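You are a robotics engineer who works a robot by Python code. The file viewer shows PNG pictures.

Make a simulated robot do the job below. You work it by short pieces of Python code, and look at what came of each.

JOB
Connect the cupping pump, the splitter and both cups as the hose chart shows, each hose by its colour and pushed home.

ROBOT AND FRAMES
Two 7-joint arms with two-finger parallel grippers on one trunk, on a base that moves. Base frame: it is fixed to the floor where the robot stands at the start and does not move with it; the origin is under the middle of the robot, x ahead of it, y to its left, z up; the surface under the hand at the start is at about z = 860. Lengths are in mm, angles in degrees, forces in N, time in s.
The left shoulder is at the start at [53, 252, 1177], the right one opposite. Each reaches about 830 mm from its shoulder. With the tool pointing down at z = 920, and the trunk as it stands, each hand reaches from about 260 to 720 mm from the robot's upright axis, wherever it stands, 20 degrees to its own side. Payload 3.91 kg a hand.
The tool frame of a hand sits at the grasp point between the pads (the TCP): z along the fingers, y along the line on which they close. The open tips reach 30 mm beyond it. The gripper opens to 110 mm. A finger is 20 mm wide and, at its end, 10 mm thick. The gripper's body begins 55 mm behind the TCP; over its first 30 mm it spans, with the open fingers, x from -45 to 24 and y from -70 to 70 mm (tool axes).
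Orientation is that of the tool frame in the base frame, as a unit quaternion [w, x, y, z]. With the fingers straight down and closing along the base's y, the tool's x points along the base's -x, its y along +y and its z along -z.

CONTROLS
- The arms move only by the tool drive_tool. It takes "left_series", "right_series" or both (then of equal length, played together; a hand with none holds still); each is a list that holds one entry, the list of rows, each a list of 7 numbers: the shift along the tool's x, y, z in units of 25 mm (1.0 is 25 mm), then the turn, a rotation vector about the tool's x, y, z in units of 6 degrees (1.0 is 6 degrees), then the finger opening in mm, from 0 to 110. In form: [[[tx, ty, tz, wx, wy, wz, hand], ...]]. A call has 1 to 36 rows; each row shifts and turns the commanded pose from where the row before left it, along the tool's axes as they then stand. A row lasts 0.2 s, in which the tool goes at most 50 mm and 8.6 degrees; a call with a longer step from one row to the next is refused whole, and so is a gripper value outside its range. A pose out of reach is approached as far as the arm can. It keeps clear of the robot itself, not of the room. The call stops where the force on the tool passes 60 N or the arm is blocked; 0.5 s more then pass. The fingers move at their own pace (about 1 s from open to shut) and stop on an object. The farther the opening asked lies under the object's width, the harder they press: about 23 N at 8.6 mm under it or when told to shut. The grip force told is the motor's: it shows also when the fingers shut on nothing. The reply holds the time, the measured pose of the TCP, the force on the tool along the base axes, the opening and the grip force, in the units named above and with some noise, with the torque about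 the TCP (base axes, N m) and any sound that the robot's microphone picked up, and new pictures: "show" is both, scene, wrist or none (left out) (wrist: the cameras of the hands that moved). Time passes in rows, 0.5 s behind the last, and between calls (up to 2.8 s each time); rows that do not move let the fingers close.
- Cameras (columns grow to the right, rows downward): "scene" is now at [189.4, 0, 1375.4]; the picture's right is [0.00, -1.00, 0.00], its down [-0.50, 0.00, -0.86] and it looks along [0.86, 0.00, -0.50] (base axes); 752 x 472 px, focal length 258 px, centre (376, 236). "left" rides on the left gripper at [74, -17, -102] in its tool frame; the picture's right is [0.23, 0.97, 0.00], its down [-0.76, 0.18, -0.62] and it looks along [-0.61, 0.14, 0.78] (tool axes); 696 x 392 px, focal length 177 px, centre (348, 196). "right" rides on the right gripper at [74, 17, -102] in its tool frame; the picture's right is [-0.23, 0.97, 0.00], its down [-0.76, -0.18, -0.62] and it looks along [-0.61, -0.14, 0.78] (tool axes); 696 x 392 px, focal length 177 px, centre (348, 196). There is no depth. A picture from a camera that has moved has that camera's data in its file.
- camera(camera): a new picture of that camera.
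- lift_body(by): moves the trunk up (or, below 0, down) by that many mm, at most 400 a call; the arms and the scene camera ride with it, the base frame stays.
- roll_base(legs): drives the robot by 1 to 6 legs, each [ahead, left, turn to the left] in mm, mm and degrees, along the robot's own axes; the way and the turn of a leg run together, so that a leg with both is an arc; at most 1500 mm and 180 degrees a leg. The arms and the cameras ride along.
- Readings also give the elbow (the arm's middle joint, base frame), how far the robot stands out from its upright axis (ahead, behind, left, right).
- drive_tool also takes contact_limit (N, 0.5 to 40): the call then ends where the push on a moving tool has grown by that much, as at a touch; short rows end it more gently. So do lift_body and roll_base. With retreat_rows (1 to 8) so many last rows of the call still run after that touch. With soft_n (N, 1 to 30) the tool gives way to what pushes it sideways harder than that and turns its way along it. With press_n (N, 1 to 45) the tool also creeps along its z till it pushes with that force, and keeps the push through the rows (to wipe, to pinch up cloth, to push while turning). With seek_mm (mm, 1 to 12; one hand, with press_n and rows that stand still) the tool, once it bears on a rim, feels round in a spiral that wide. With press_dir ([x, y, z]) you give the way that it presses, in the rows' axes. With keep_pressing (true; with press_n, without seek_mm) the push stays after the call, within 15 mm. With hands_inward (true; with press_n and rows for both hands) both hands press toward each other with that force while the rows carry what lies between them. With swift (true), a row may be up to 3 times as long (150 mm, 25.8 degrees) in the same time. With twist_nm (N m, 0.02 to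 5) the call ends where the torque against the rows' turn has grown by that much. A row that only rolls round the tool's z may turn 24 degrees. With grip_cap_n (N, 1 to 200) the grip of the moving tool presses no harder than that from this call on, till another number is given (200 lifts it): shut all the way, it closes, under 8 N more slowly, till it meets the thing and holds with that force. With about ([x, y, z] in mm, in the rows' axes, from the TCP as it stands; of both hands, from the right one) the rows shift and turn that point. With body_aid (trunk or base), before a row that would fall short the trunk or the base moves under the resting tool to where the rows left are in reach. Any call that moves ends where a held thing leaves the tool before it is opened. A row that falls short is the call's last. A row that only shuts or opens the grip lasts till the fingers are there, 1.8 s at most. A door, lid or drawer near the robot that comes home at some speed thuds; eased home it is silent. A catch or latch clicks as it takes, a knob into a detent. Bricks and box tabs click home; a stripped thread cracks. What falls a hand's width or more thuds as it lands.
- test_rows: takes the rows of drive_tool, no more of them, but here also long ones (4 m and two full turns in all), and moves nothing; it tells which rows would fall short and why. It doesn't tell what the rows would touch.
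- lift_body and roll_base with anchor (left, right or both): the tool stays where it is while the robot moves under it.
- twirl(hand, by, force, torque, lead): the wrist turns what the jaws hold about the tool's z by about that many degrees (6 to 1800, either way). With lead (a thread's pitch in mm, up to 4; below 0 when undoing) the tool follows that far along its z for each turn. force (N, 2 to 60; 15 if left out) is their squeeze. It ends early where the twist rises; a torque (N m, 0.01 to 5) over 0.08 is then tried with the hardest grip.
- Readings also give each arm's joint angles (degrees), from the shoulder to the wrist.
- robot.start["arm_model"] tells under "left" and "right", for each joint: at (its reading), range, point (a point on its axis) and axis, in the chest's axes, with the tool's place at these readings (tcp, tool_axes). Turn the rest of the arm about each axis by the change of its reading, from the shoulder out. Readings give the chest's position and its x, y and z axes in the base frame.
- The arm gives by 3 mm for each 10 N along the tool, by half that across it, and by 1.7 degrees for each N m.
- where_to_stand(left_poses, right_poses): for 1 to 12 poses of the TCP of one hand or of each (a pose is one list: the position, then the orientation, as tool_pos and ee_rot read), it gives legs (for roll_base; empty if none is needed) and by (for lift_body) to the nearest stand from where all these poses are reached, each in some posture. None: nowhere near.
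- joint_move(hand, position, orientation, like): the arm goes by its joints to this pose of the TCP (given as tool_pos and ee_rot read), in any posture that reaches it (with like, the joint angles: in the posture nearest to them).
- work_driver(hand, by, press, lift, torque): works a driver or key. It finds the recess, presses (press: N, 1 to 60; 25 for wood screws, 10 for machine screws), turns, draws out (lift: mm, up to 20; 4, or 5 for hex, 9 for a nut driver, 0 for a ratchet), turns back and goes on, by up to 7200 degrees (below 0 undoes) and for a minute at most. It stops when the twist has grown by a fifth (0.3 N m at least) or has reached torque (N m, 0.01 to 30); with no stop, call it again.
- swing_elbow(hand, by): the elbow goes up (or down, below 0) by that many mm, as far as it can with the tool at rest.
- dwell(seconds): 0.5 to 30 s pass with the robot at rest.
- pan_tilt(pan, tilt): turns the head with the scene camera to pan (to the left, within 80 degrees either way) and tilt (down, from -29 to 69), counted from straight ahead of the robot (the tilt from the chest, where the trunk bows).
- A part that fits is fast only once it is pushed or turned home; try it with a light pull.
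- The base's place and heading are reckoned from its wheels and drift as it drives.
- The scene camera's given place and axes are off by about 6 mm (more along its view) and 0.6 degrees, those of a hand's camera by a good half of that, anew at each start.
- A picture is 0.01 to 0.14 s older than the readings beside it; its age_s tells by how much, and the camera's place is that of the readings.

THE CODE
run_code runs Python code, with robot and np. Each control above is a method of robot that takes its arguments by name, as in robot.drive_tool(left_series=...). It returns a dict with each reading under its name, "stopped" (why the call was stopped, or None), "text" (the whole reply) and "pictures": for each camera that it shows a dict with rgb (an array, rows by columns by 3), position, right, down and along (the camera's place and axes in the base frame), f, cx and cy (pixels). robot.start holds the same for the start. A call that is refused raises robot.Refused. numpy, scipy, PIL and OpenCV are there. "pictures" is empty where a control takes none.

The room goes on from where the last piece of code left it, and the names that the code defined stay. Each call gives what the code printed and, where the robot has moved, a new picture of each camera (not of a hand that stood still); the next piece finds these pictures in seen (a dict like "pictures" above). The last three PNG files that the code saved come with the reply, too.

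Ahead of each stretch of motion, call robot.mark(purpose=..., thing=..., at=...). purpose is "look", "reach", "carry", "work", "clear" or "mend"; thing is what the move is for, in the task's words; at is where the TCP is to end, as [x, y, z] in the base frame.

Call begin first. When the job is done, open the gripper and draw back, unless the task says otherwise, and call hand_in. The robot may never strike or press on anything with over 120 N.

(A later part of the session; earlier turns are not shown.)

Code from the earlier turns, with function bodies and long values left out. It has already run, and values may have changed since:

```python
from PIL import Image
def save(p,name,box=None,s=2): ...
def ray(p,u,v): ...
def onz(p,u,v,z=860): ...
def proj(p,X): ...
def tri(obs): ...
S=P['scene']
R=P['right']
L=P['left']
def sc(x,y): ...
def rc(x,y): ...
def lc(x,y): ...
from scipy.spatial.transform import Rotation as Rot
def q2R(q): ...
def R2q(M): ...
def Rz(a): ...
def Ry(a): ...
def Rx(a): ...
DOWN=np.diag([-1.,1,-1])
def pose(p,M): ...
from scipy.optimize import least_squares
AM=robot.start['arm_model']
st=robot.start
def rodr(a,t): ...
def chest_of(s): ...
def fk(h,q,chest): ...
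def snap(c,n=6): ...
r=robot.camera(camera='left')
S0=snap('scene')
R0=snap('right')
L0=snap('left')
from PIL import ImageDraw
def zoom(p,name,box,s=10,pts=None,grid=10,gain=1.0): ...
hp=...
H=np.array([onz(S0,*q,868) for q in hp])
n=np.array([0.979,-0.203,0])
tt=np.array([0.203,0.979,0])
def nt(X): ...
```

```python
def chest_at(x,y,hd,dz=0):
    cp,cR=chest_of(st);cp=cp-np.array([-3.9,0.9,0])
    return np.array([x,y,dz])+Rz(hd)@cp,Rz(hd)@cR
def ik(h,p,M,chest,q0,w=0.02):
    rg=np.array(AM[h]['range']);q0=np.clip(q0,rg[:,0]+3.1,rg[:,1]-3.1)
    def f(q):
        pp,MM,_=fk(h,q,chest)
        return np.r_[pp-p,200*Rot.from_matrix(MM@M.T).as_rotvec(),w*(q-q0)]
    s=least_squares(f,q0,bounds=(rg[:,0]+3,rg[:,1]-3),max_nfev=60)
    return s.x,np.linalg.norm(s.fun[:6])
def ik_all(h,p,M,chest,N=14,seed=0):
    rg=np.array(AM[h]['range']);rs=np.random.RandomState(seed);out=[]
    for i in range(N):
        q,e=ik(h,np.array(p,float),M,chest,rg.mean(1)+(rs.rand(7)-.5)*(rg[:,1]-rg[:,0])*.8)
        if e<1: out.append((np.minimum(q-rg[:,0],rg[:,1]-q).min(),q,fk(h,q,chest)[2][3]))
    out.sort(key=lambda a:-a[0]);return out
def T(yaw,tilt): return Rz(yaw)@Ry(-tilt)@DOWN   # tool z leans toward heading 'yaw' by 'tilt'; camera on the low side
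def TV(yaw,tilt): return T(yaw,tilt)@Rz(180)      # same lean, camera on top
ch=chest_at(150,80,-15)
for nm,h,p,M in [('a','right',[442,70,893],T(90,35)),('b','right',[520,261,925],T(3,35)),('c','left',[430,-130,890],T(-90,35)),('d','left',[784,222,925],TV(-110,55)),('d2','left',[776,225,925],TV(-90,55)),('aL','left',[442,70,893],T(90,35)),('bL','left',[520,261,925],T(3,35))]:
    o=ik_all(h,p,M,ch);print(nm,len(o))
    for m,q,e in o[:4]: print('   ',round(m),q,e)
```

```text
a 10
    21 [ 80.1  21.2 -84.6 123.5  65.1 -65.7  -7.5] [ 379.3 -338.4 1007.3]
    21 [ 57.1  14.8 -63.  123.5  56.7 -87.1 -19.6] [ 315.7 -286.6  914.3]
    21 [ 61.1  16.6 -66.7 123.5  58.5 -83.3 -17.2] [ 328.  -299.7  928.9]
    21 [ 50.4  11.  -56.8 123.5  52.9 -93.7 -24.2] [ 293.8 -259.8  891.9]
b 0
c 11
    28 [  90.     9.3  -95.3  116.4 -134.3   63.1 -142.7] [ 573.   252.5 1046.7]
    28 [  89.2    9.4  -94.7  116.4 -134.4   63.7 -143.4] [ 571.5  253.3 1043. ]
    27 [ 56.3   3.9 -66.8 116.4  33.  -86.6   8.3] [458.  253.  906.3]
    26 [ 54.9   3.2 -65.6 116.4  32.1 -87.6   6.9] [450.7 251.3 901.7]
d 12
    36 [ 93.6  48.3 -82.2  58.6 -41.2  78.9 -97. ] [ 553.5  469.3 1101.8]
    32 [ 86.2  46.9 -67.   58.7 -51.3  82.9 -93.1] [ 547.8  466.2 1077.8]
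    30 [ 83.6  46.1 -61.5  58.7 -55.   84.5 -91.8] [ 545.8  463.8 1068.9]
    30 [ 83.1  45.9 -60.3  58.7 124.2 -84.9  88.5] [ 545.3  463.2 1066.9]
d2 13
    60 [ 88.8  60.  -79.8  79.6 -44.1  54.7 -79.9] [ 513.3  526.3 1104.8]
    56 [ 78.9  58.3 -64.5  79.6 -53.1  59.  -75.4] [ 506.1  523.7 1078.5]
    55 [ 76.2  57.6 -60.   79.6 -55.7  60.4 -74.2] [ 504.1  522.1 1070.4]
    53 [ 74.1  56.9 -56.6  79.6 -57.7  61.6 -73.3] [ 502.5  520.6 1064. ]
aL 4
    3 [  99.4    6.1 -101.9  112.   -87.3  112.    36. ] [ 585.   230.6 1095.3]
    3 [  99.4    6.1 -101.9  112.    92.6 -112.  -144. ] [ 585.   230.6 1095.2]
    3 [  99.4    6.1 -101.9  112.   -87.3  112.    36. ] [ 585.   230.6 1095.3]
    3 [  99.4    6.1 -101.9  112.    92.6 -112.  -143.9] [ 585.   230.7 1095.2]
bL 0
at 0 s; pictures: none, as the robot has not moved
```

```python
from scipy.spatial.transform import Slerp
CMD={h:(np.array(st[h+'_tool_pos']),q2R(st[h+'_ee_rot'])) for h in('left','right')}
GR={'left':110.,'right':110.}
last=st
def meas(h,s=None):
    s=s or last;return np.array(s[h+'_tool_pos']),q2R(s[h+'_ee_rot'])
def path(start,wps,v=35,w=7.5,smooth=True,n=None):
    """wps: list of (pos,R,grip). evenly timed, eased, corners rounded"""
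    K=[start]+[(np.array(p,float),M,g) for p,M,g in wps]
    d=[max(np.linalg.norm(b[0]-a[0])/v,np.degrees(Rot.from_matrix(b[1]@a[1].T).magnitude())/w,1e-3) for a,b in zip(K,K[1:])]
    tk=np.r_[0,np.cumsum(d)];Tt=tk[-1]
    n=n or max(1,int(np.ceil(Tt))+(1 if Tt>2 else 0))
    wt=np.ones(n)
    if n>3: wt[0]=wt[-1]=.5
    ts=np.cumsum(wt)/wt.sum()*Tt
    sl=Slerp(tk,Rot.from_matrix([k[1] for k in K]));PP=np.array([k[0] for k in K]);G=[k[2] for k in K]
    out=[]
    for t in ts:
        t=min(t,Tt);r=min(1.0,t,Tt-t) if smooth else 0
        tt_=np.clip(t+np.linspace(-r,r,7),0,Tt)
        p=np.array([np.interp(tt_,tk,PP[:,i]).mean() for i in range(3)])
        out.append((p,sl(tt_).mean().as_matrix(),float(np.interp(t,tk,G))))
    return out
def rows_of(p,M,poses):
    rows=[]
    for p2,M2,g in poses:
        rows.append([float(x) for x in np.r_[M.T@(p2-p)/25,np.degrees(Rot.from_matrix(M.T@M2).as_rotvec())/6,g]]);p,M=p2,M2
    return rows
def test(h,wps,**k):
    ps=path((*CMD[h],GR[h]),wps,**k)
    if len(ps)>36: ps=path((*CMD[h],GR[h]),wps,n=36)
    r=robot.test_rows(**{h+'_series':[rows_of(*CMD[h],ps)]});print(len(ps),r['text']);return r
def brief(r,h):
    print('t',r['t'],'stop',r['stopped'],'|',h,r[h+'_tool_pos'],r[h+'_ee_rot'],'F',r[h+'_wrist_force'],'M',r[h+'_moment'],'w',r[h+'_gripper_width'],r[h+'_grip_force'],'q',r[h+'_joint angles'],'elb',r[h+'_elbow'])
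    ex={k:v for k,v in r.items() if k not in st}
    if ex: print(ex)
def go(h,wps,v=35,w=7.5,hold=0,smooth=True,**kw):
    global last
    ps=path((*CMD[h],GR[h]),wps,v,w,smooth);ps+=[ps[-1]]*hold
    for i in range(0,len(ps),36):
        c=ps[i:i+36]
        r=robot.drive_tool(**{h+'_series':[rows_of(*CMD[h],c)]},**kw);last=r
        GR[h]=c[-1][2]
        if r['stopped'] or 'press_n' in kw or 'soft_n' in kw: CMD[h]=meas(h);break
        CMD[h]=(c[-1][0],c[-1][1])
    brief(r,h);return r
for tl in (25,32):
    test('left',[([400,150,1100],T(45,10),70),([442,50,980],T(90,tl),40),([442,72,893],T(90,tl),40),([442,90,960],T(85,tl),40),([480,260,930],T(3,tl),40),([522,262,925],T(3,tl),40)])
for ch in (chest_at(-4,1,0),chest_at(0,-40,-12)):
  for nm,h,p,M in [('aL','left',[442,72,893],T(90,30)),('bL','left',[490,261,925],T(3,30))]:
    o=ik_all(h,p,M,ch);print(nm,len(o))
    for m,q,e in o[:4]: print('   ',round(m),q,e)
```

```text
31 every row is in reach
32 every row is in reach
aL 2
    3 [ 100.7    9.   -96.3   91.1 -105.5  112.    -6.9] [ 378.9  275.4 1105.5]
    3 [ 100.7    9.   -96.3   91.1 -105.5  112.    -6.9] [ 378.9  275.3 1105.5]
bL 11
    20 [  82.1   57.6  -71.   124.3 -134.9   81.1 -111.9] [ 232.7  518.5 1083. ]
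    17 [  51.7   41.3  -31.7  124.3 -147.1   98.3 -132.8] [202.3 460.7 962.3]
    15 [  49.5   38.4  -28.3  124.3   30.8 -100.1   44.1] [199.  448.6 949.1]
    13 [  47.6   35.3  -24.9  124.3   28.4 -102.    40.8] [195.7 434.8 936. ]
aL 2
    3 [  99.7   31.9  -95.9  110.3 -103.7  112.     2.1] [ 423.6  281.  1107.8]
    3 [  99.7   31.9  -95.9  110.3 -103.7  112.     2.1] [ 423.6  281.  1107.8]
bL 13
    10 [ 19.7  56.4   0.9 134.   39.6 -91.5  48.1] [186.3 461.6 992.5]
    10 [ 22.8  72.7 -10.4 134.   44.5 -79.8  61.1] [ 203.4  497.4 1073.4]
    10 [ 31.1  79.5 -22.2 134.   45.8 -74.4  66.5] [ 213.3  504.5 1110.7]
    10 [ -10.8  120.3    0.7  134.  -137.9   44.7  -79.2] [ 283.2  450.8 1301.2]
at 0 s; pictures: scene
```

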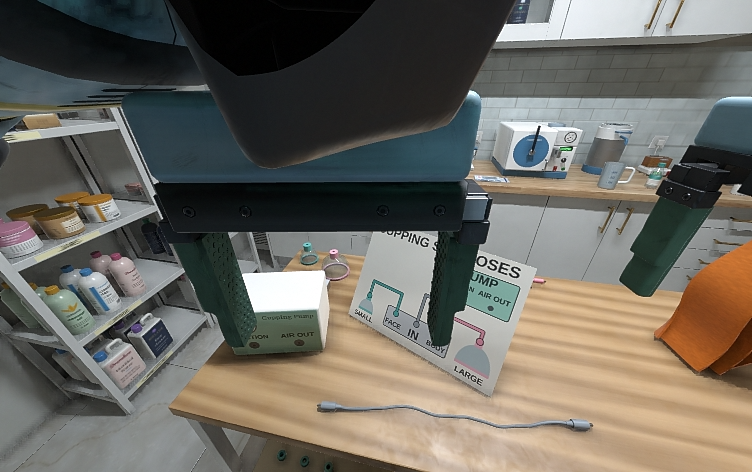

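```python
wp=[([520,170,1180],T(35,0),70),([640,230,1090],T(70,0),40)]
r=test('left',wp)
if 'every row' in r['text']:
    robot.mark(purpose='look',thing='splitter behind the pump',at=[640,230,1090])
    go('left',wp)
    L1=snap('left');S1=snap('scene')
    save(L1,'a.png',None,2.2);save(S1,'b.png',None,2)
```

```text
14 every row is in reach
t 3.2 stop None | left [640.7, 230.7, 1089.7] [-0.002, -0.573, 0.82, 0.001] F [0.2, 0.1, 0.3] M [-0.02, -0.03, -0.03] w 40.2 0.0 q [126.4, 23.6, -99.0, 54.2, -77.5, 94.8, -80.0] elb [362.7, 356.6, 1249.5]
{"left joints allow a turn about the tool's z of": [90.0, -260.0]}
at 3 s; pictures: scene, left, a.png, b.png
```

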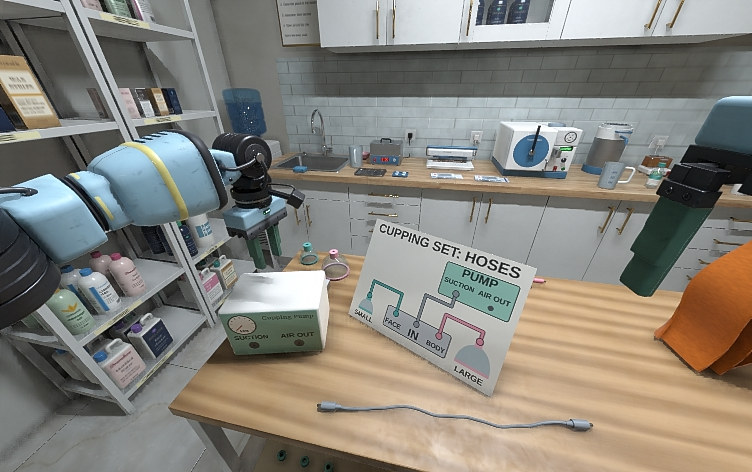

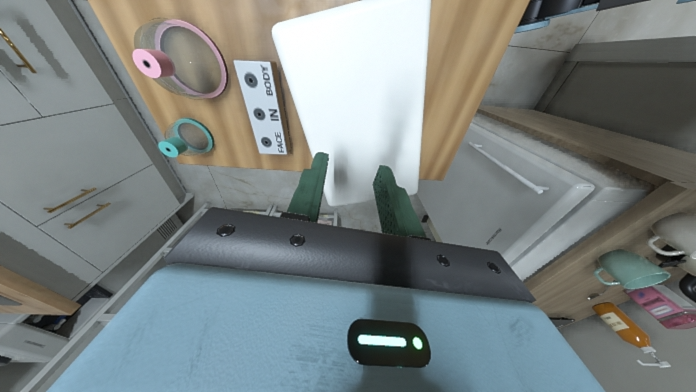

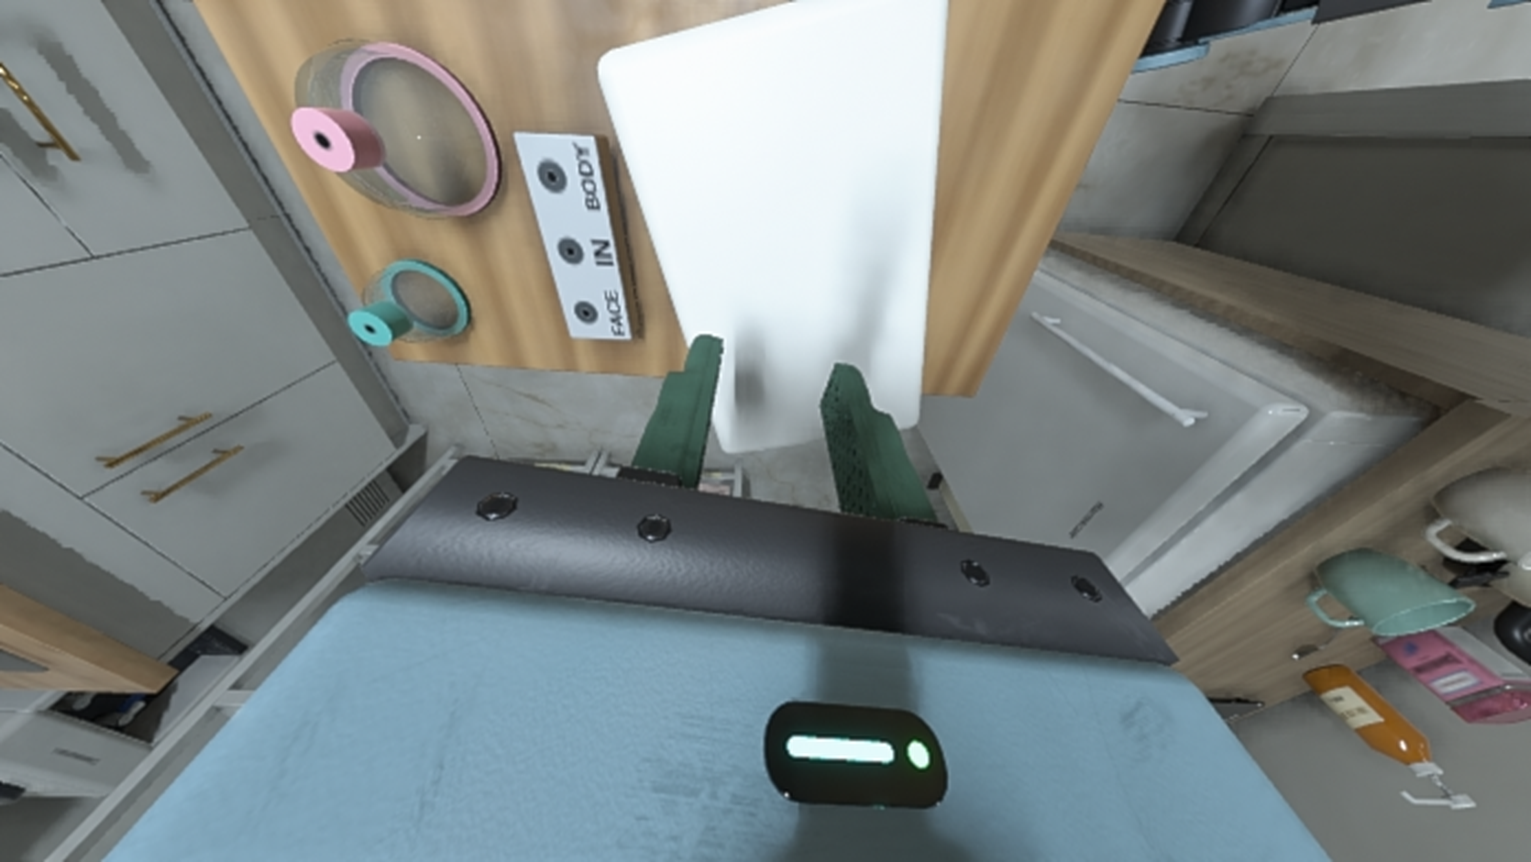

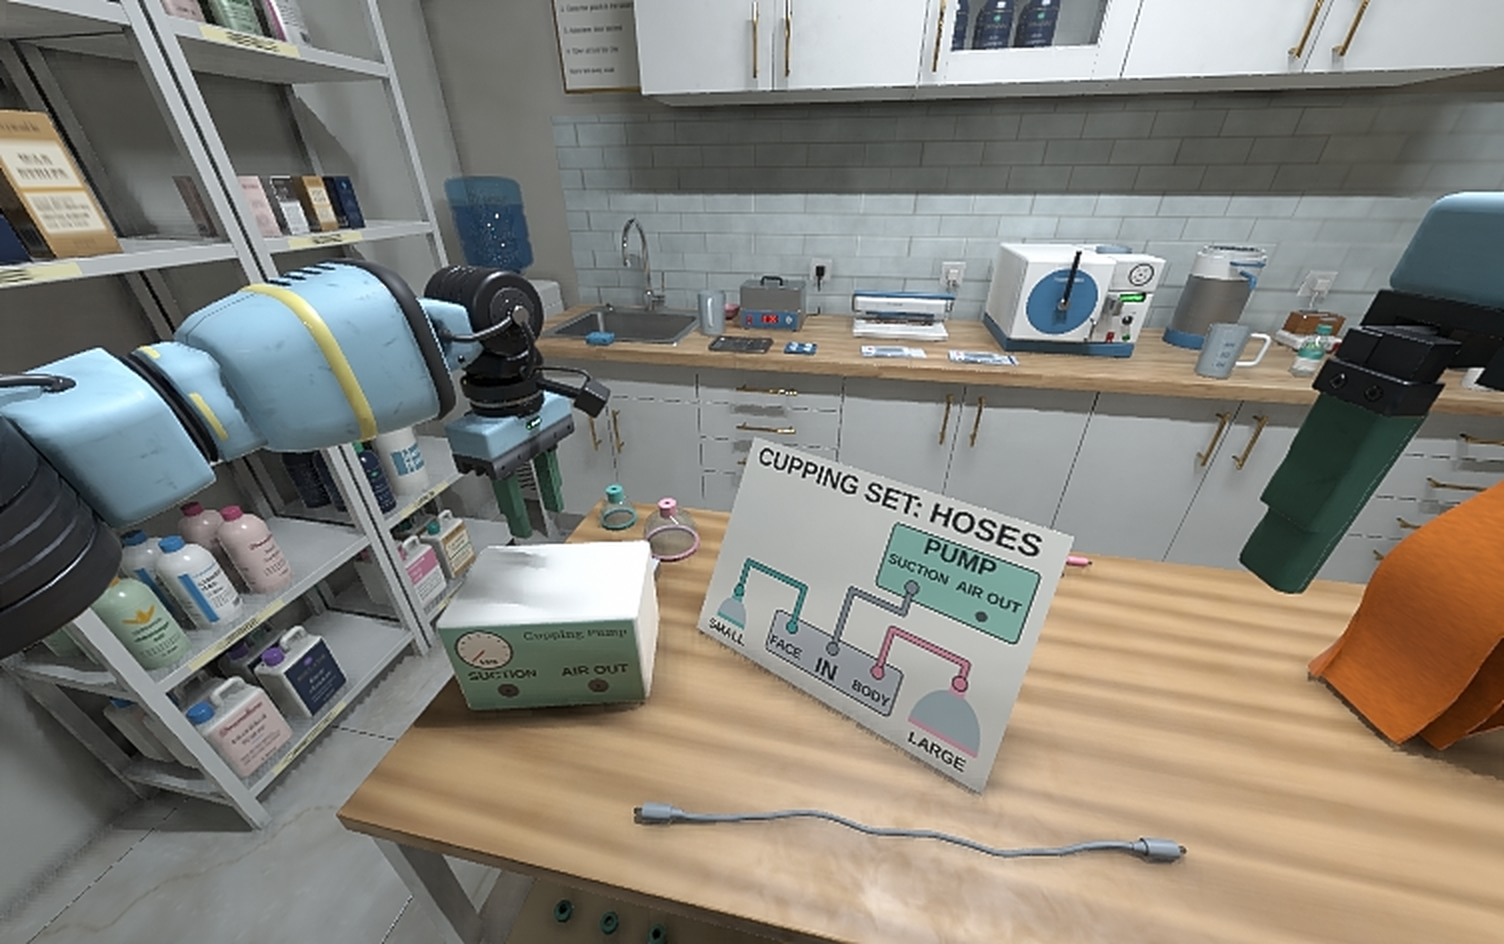

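```python
zoom(L1,'a.png',(125,10,305,170),7)
zoom(S1,'b.png',(210,260,340,365),10)
print({k:v for k,v in L1.items() if k!='rgb'})
l1=lambda x,y:(x/2.2,y/2.2)
print('IN',tri([(L1,*l1(571,251)),(R0,505.8,198.6)]))
print('large',tri([(L1,*l1(322,141)),(S0,333.7,251.4)]))
print('small',tri([(L1,*l1(370,328)),(S0,307,244.3)]))
for z in (880,890,900): print(z,[onz(L1,*l1(*q),z) for q in ((552,177),(571,251),(586,313),(514,132),(595,136),(630,339),(571,338))])
print('pump',[onz(L1,*l1(*q),995) for q in ((595,52),(722,455),(920,428))])
print('tablecorner',tri([(L1,*l1(975,396)),(L,*lc(1178,452)),(R,*rc(1402,42))]),onz(L1,*l1(392,358)))
print('handles',[nt(tri([(L1,*l1(*a)),(S1,*b)])[0]) for a,b in (((98,463),(293.5,205)),((213,416),(298,223.5)),((142,497),(307.5,205)),((243,449),(309.5,223.5)))])
print('chart top L',onz(S1,377.5,218.5,1090))
```

```text
{'position': array([ 632. ,  153.7, 1190.1]), 'right': array([-1. ,  0.1,  0. ]), 'down': array([0.1, 0.8, 0.6]), 'along': array([ 0.1,  0.6, -0.8]), 'f': 176.8, 'cx': 348.0, 'cy': 196.0, 'age_s': 0.044}
IN (array([781.1, 207. , 888.1]), [array([-1.6, -0.6]), array([ 0.4, -0.5])])
large (array([873.2, 132.7, 921.2]), [array([2.2, 1.2]), array([ 0.4, -0.4])])
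small (array([965.9, 244.2, 888.3]), [array([0.2, 0.2]), array([ 0.1, -0. ])])
880 [array([775.8, 164.1, 880. ]), array([783.1, 209.7, 880. ]), array([791.2, 256.4, 880. ]), array([788.6, 138.5, 880. ]), array([738.8, 146.6, 880. ]), array([763.2, 282.9, 880. ]), array([812.8, 275.7, 880. ])]
890 [array([771.2, 163.7, 890. ]), array([778.2, 207.9, 890. ]), array([786.1, 253. , 890. ]), array([783.5, 139. , 890. ]), array([735.3, 146.9, 890. ]), array([759. , 278.7, 890. ]), array([806.9, 271.8, 890. ])]
900 [array([766.5, 163.4, 900. ]), array([773.3, 206.1, 900. ]), array([780.9, 249.7, 900. ]), array([778.5, 139.5, 900. ]), array([731.9, 147.1, 900. ]), array([754.8, 274.5, 900. ]), array([801.1, 267.9, 900. ])]
pump [array([689.7, 126.1, 995. ]), array([681.5, 323.4, 995. ]), array([552.1, 316.6, 995. ])]
tablecorner (array([449.8, 389.4, 866. ]), [array([ 0.1, -0.2]), array([ 0.4, -0.1]), array([-0.5,  0.6])]) [999.1 282.  860. ]
handles [array([ 592.,  281., 1185.]), array([909., 454., 980.]), array([  89.,  -10., 1417.]), array([ 321.,  115., 1324.])]
chart top L [ 764.1   -3.8 1090. ]
at 3 s; pictures: a.png, b.png
```

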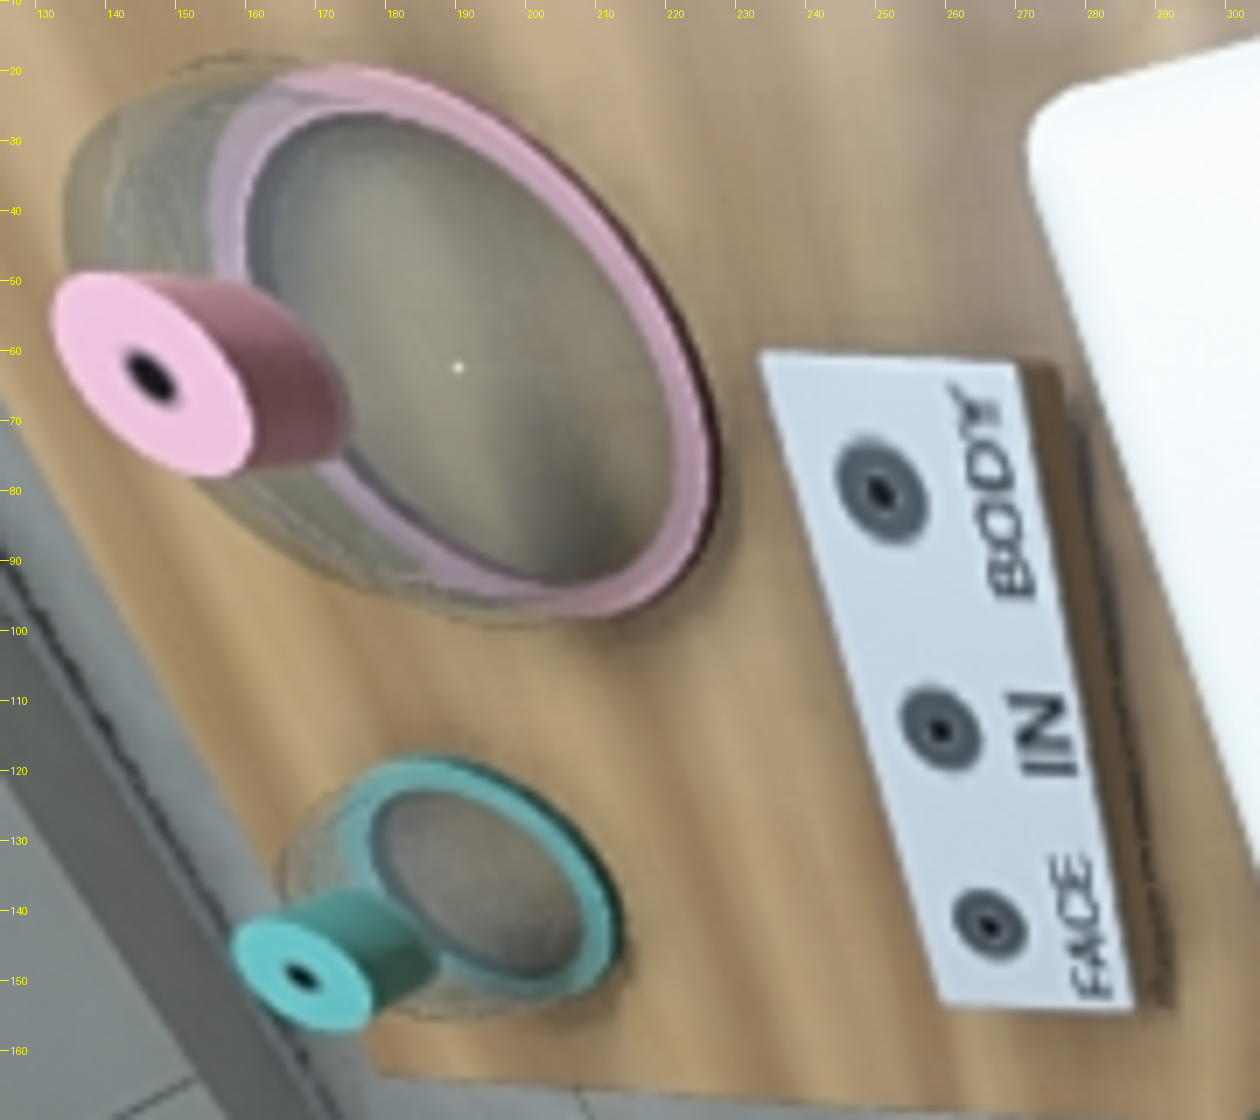

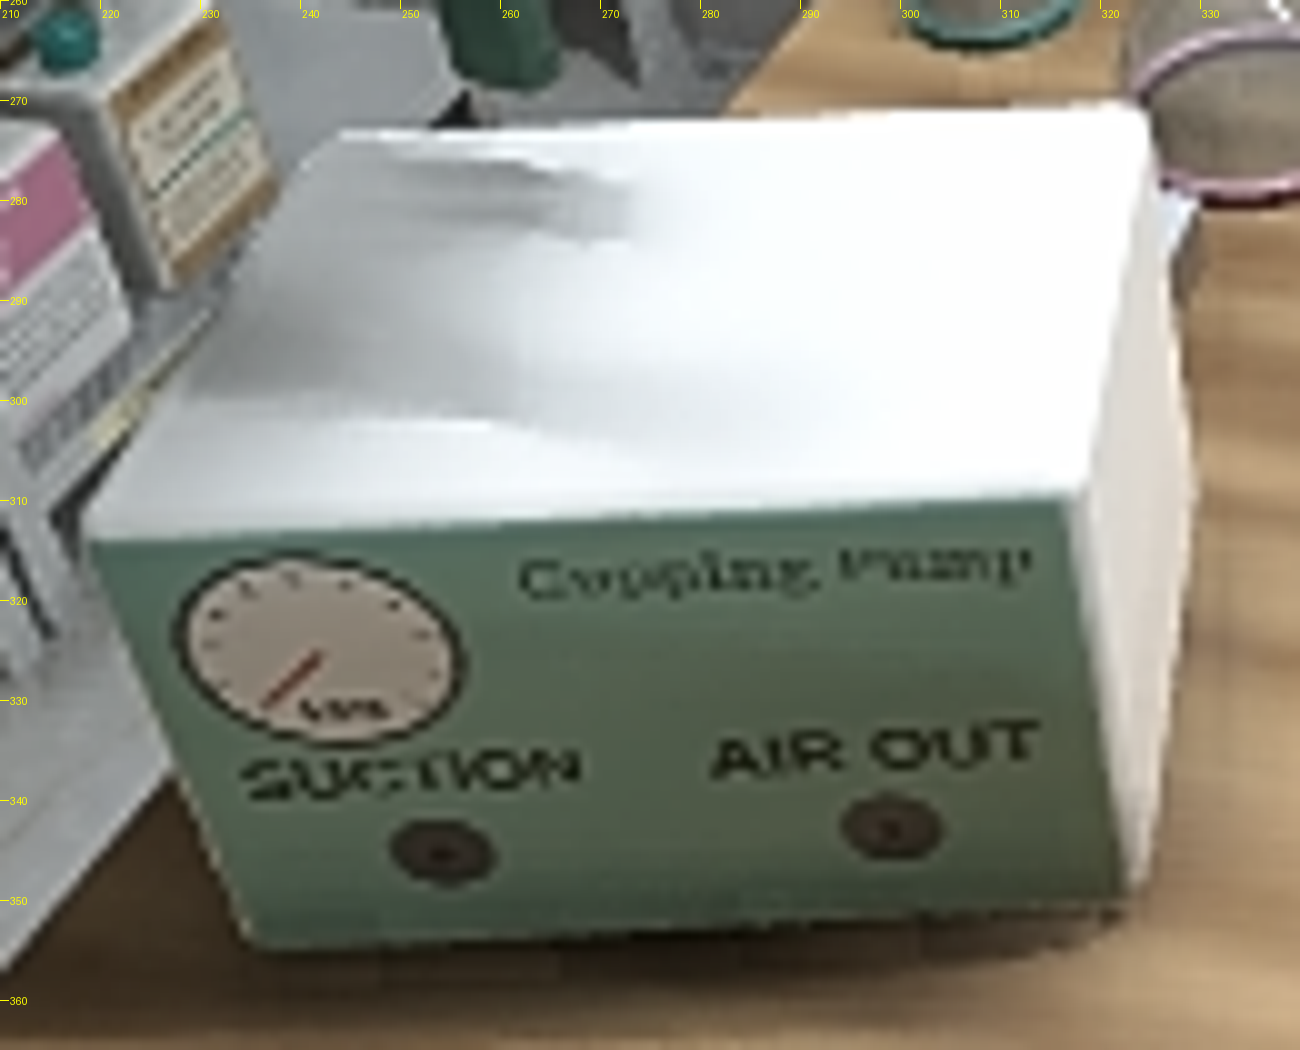

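```python
def toolcam(p,s,h):
    tp,tR=meas(h,s);return tR.T@(p['position']-tp),tR.T@np.array([p['right'],p['down'],p['along']]).T
np.set_printoptions(precision=3,suppress=True)
print(toolcam(L0,st,'left'),toolcam(L1,last,'left'))
print(L['position'],L0['position'],L['along'],L0['along'])
def fpts(w): return [np.array([x,s*(w/2+t),30.]) for s in(-1,1) for x in(10,-10) for t in(0,10)]
def tproj(c,X):
    d=c[1].T@(X-c[0]);return np.array([348+176.8*d[0]/d[2],196+176.8*d[1]/d[2]])
c0=toolcam(L1,last,'left')
zoom(L1,'a.png',(270,135,440,250),8,[tproj(c0,X) for X in fpts(40.1)],gain=1.3)
zoom(L0,'b.png',(190,125,500,250),5,[tproj(c0,X) for X in fpts(110)],gain=2)
```

```text
(array([  72.334,  -17.956, -100.554]), array([[ 0.227, -0.764, -0.604],
       [ 0.974,  0.178,  0.141],
       [-0.   , -0.62 ,  0.784]])) (array([  75.511,  -17.91 , -100.31 ]), array([[ 0.226, -0.764, -0.605],
       [ 0.974,  0.178,  0.141],
       [-0.   , -0.621,  0.784]]))
[ 225.2    6.6 1375.1] [ 225.2    6.6 1375.1] [ 0.607  0.141 -0.782] [ 0.607  0.141 -0.782]
at 3 s; pictures: a.png, b.png
```

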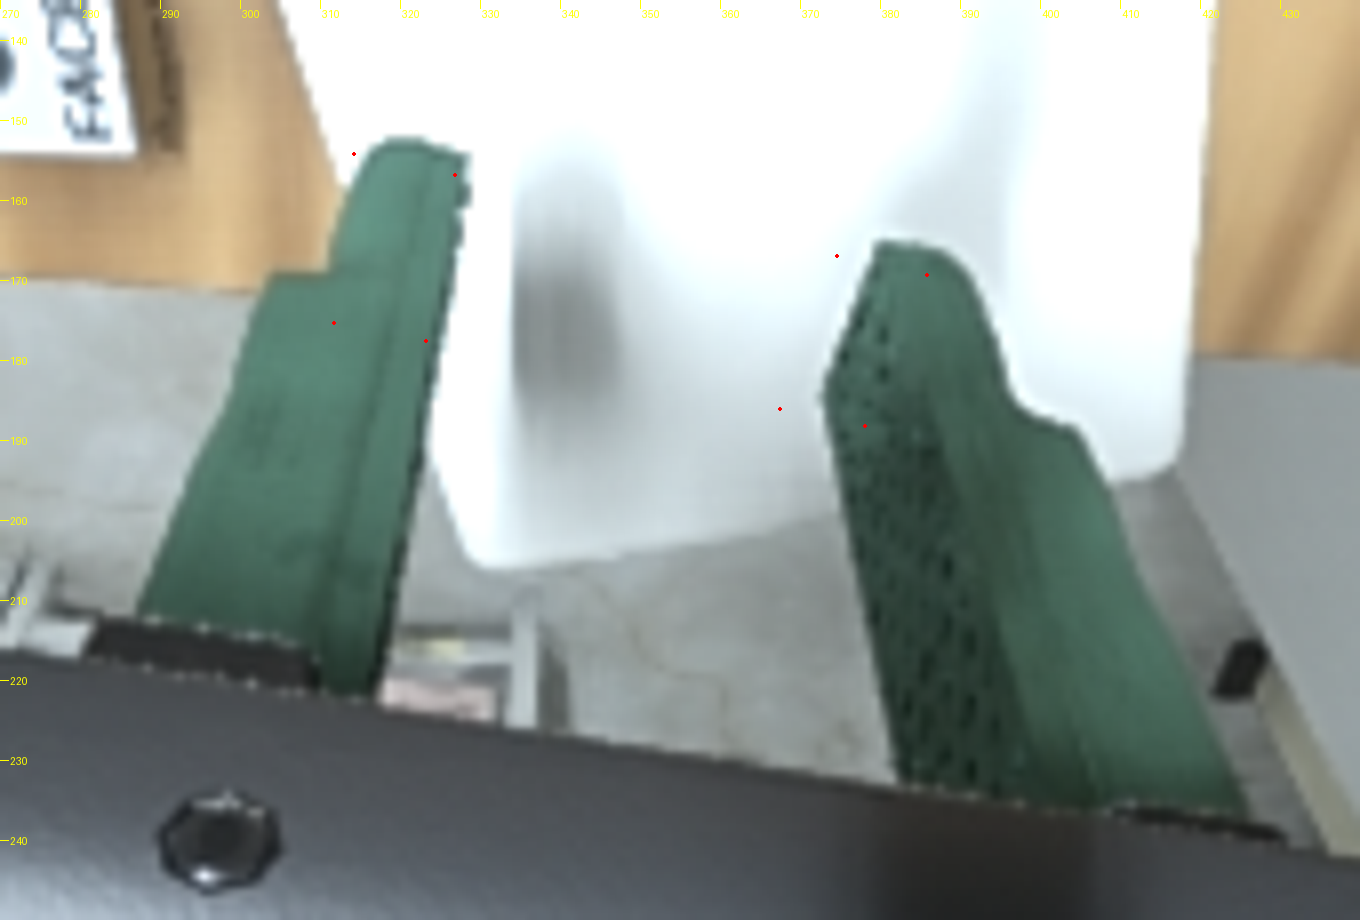

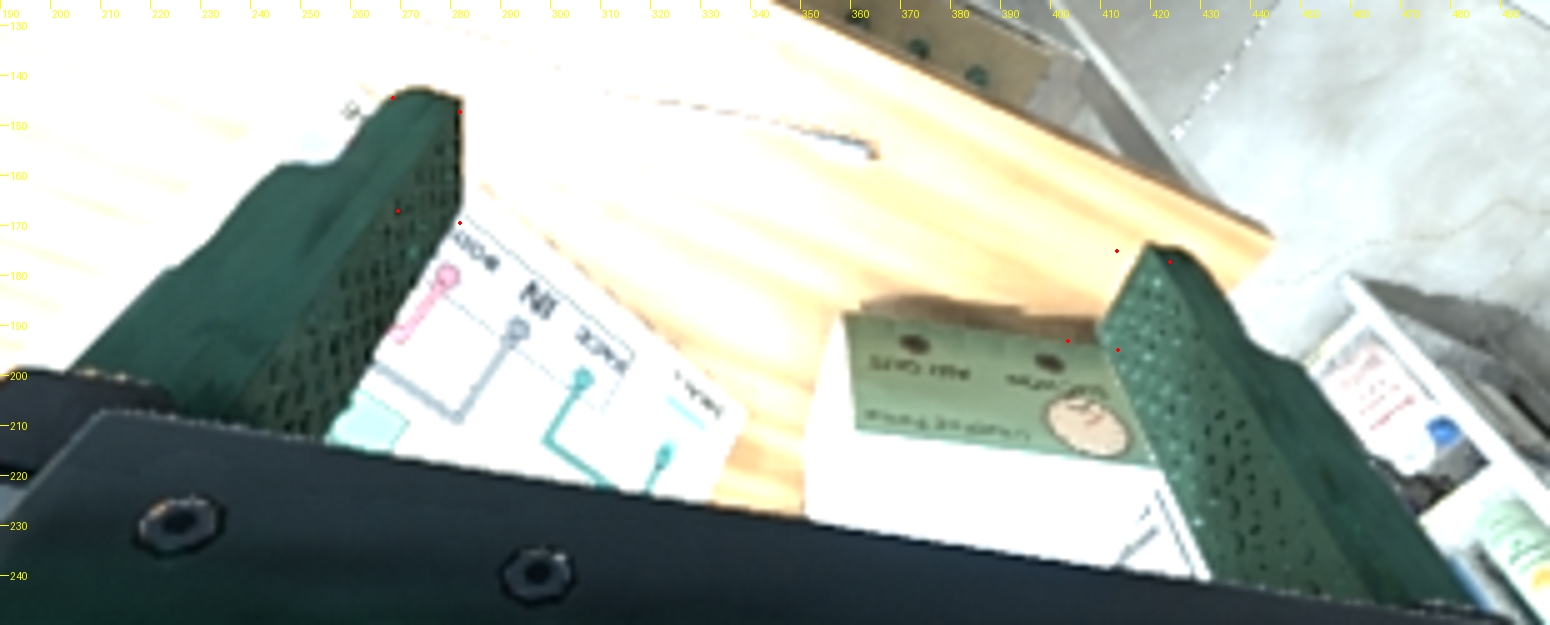

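```python
np.set_printoptions(precision=2,suppress=True)
L0['st']=st;L1['st']=last
M=T(89,30)
pre=np.array([444,86,870])-M[:,2]*(27+55)
wp=[([500,120,1060],T(85,18),40),(pre,M,36)]
r=test('left',wp)
if 'every row' in r['text']:
    robot.mark(purpose='reach',thing='grey hose, pump end',at=[444,72,894])
    go('left',wp)
    L2=snap('left');L2['st']=last;S2=snap('scene')
    print(toolcam(L2,last,'left'),CMD['left'][0],fk('left',last['left_joint angles'],chest_of(last))[0],last['chest position'],last['robot x, y, heading'])
    zoom(L2,'a.png',(200,40,460,240),5)
```

```text
11 every row is in reach
t 5.9 stop None | left [442.4, 44.6, 940.7] [0.183, -0.678, 0.688, 0.183] F [0.1, 0.6, 0.1] M [0.01, -0.01, -0.01] w 37.1 0.1 q [122.3, 0.8, -113.9, 89.2, -82.2, 96.6, -6.3] elb [382.4, 229.3, 1222.1]
{"left joints allow a turn about the tool's z of": [160.0, -180.0]}
(array([  74.29,  -18.19, -101.85]), array([[ 0.23, -0.76, -0.61],
       [ 0.97,  0.18,  0.14],
       [ 0.  , -0.62,  0.78]])) [443.28  45.01 941.01] [443.07  45.07 941.32] [34.9, 0.8, 1185.2] [-3.9, 0.9, 0.1]
at 6 s; pictures: scene, left, a.png
```

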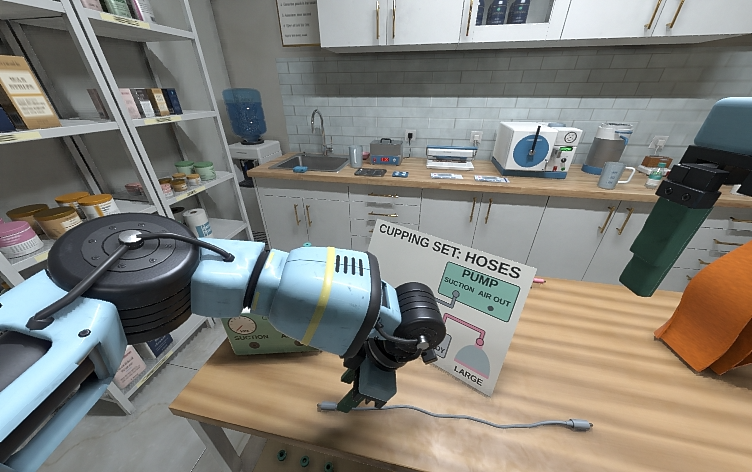

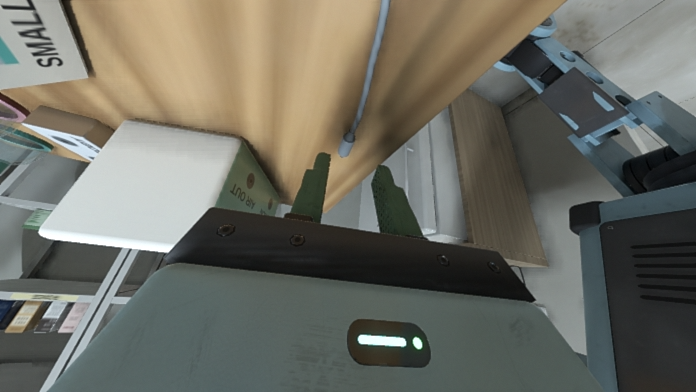

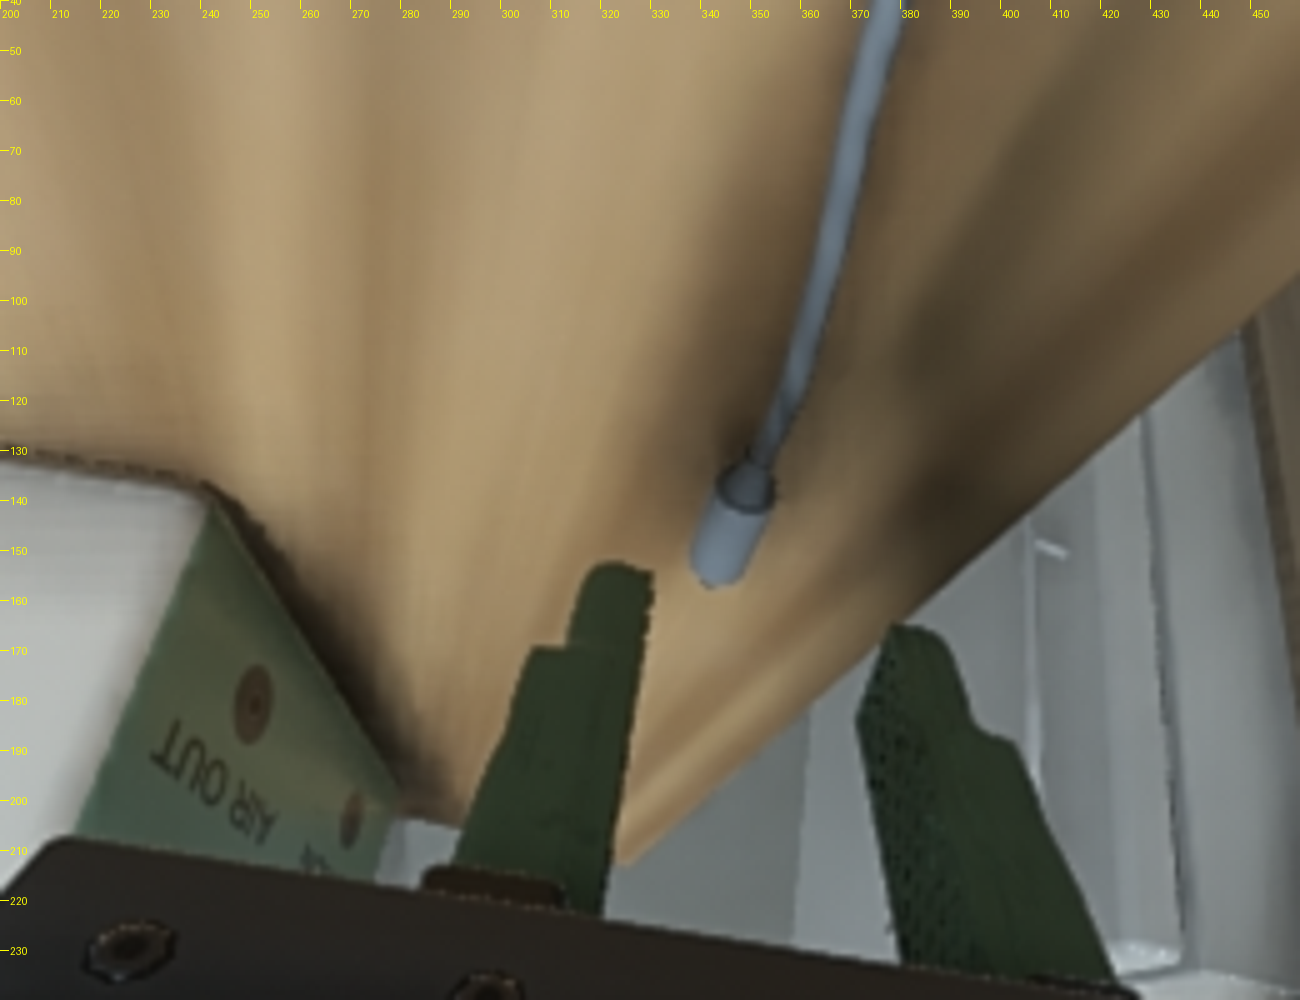

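```python
def montage(items,name,r=9,s=12,cols=7):
    W=2*r*s;rows=-(-len(items)//cols);im=Image.new('RGB',(W*min(cols,len(items)),W*rows))
    for i,(lab,p,u,v) in enumerate(items):
        b=(int(round(u))-r,int(round(v))-r,int(round(u))+r,int(round(v))+r)
        a=np.asarray(Image.fromarray(np.clip(p['rgb'],0,255).astype(np.uint8)).crop(b)).astype(float)
        a=(a-a.min())/(a.max()-a.min()+1e-6)*255
        t=Image.fromarray(a.astype(np.uint8)).resize((W,W),Image.BICUBIC);d=ImageDraw.Draw(t)
        x=(u-b[0])*s;y=(v-b[1])*s;d.ellipse([x-2,y-2,x+2,y+2],fill=(255,0,0));d.text((3,3),f'{lab} {u:.1f},{v:.1f}',fill=(0,255,255));d.rectangle([0,0,W,W],outline=(0,0,0))
        im.paste(t,(i%cols*W,i//cols*W))
    im.save(name)
PIC=dict(L0=L0,L1=L1,L2=L2,S1=S1,R0=R0)
OBS={'tc':dict(L0=(444.5,173),L1=(443.3,180),L2=(324.5,213.5),S1=(168,407),R0=(630.5,70.5)),
'suc':dict(L0=(399.7,197.5),L2=(270.2,204.2),S1=(254.3,345.2),R0=(560.5,132.5)),
'air':dict(L0=(372.8,193.7),L2=(250.6,180.8),S1=(299.2,342.7),R0=(519.5,142.2)),
'gBR':dict(L0=(358.8,187.5),L2=(242.5,140),S1=(322.2,350.8)),
'gTR':dict(L0=(360.8,211.3),S1=(316.4,309.4),R0=(526.2,163.7)),
'gauge':dict(L0=(407.5,209.5),S1=(241.7,325),R0=(591.5,140.5)),
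'chL':dict(L0=(339,207),L2=(88,78),S1=(349,315)),
'chR':dict(L0=(256,137.5),S1=(490.8,396.3),R0=(373.7,135.7)),
'spFR':dict(L1=(270,61.8),L2=(22,123)),
'IN':dict(L1=(259.4,114.2),R0=(505.8,198.6)),
'large':dict(L1=(146.7,63.8),S1=(333.7,251.4)),
'small':dict(L1=(168.2,149.3),S1=(307,244.3))}
montage([(k+' '+c,PIC[c],*uv) for k,o in OBS.items() for c,uv in o.items()],'a.png')
zoom(L2,'b.png',(0,60,140,180),8)
```

```text
at 6 s; pictures: a.png, b.png
```

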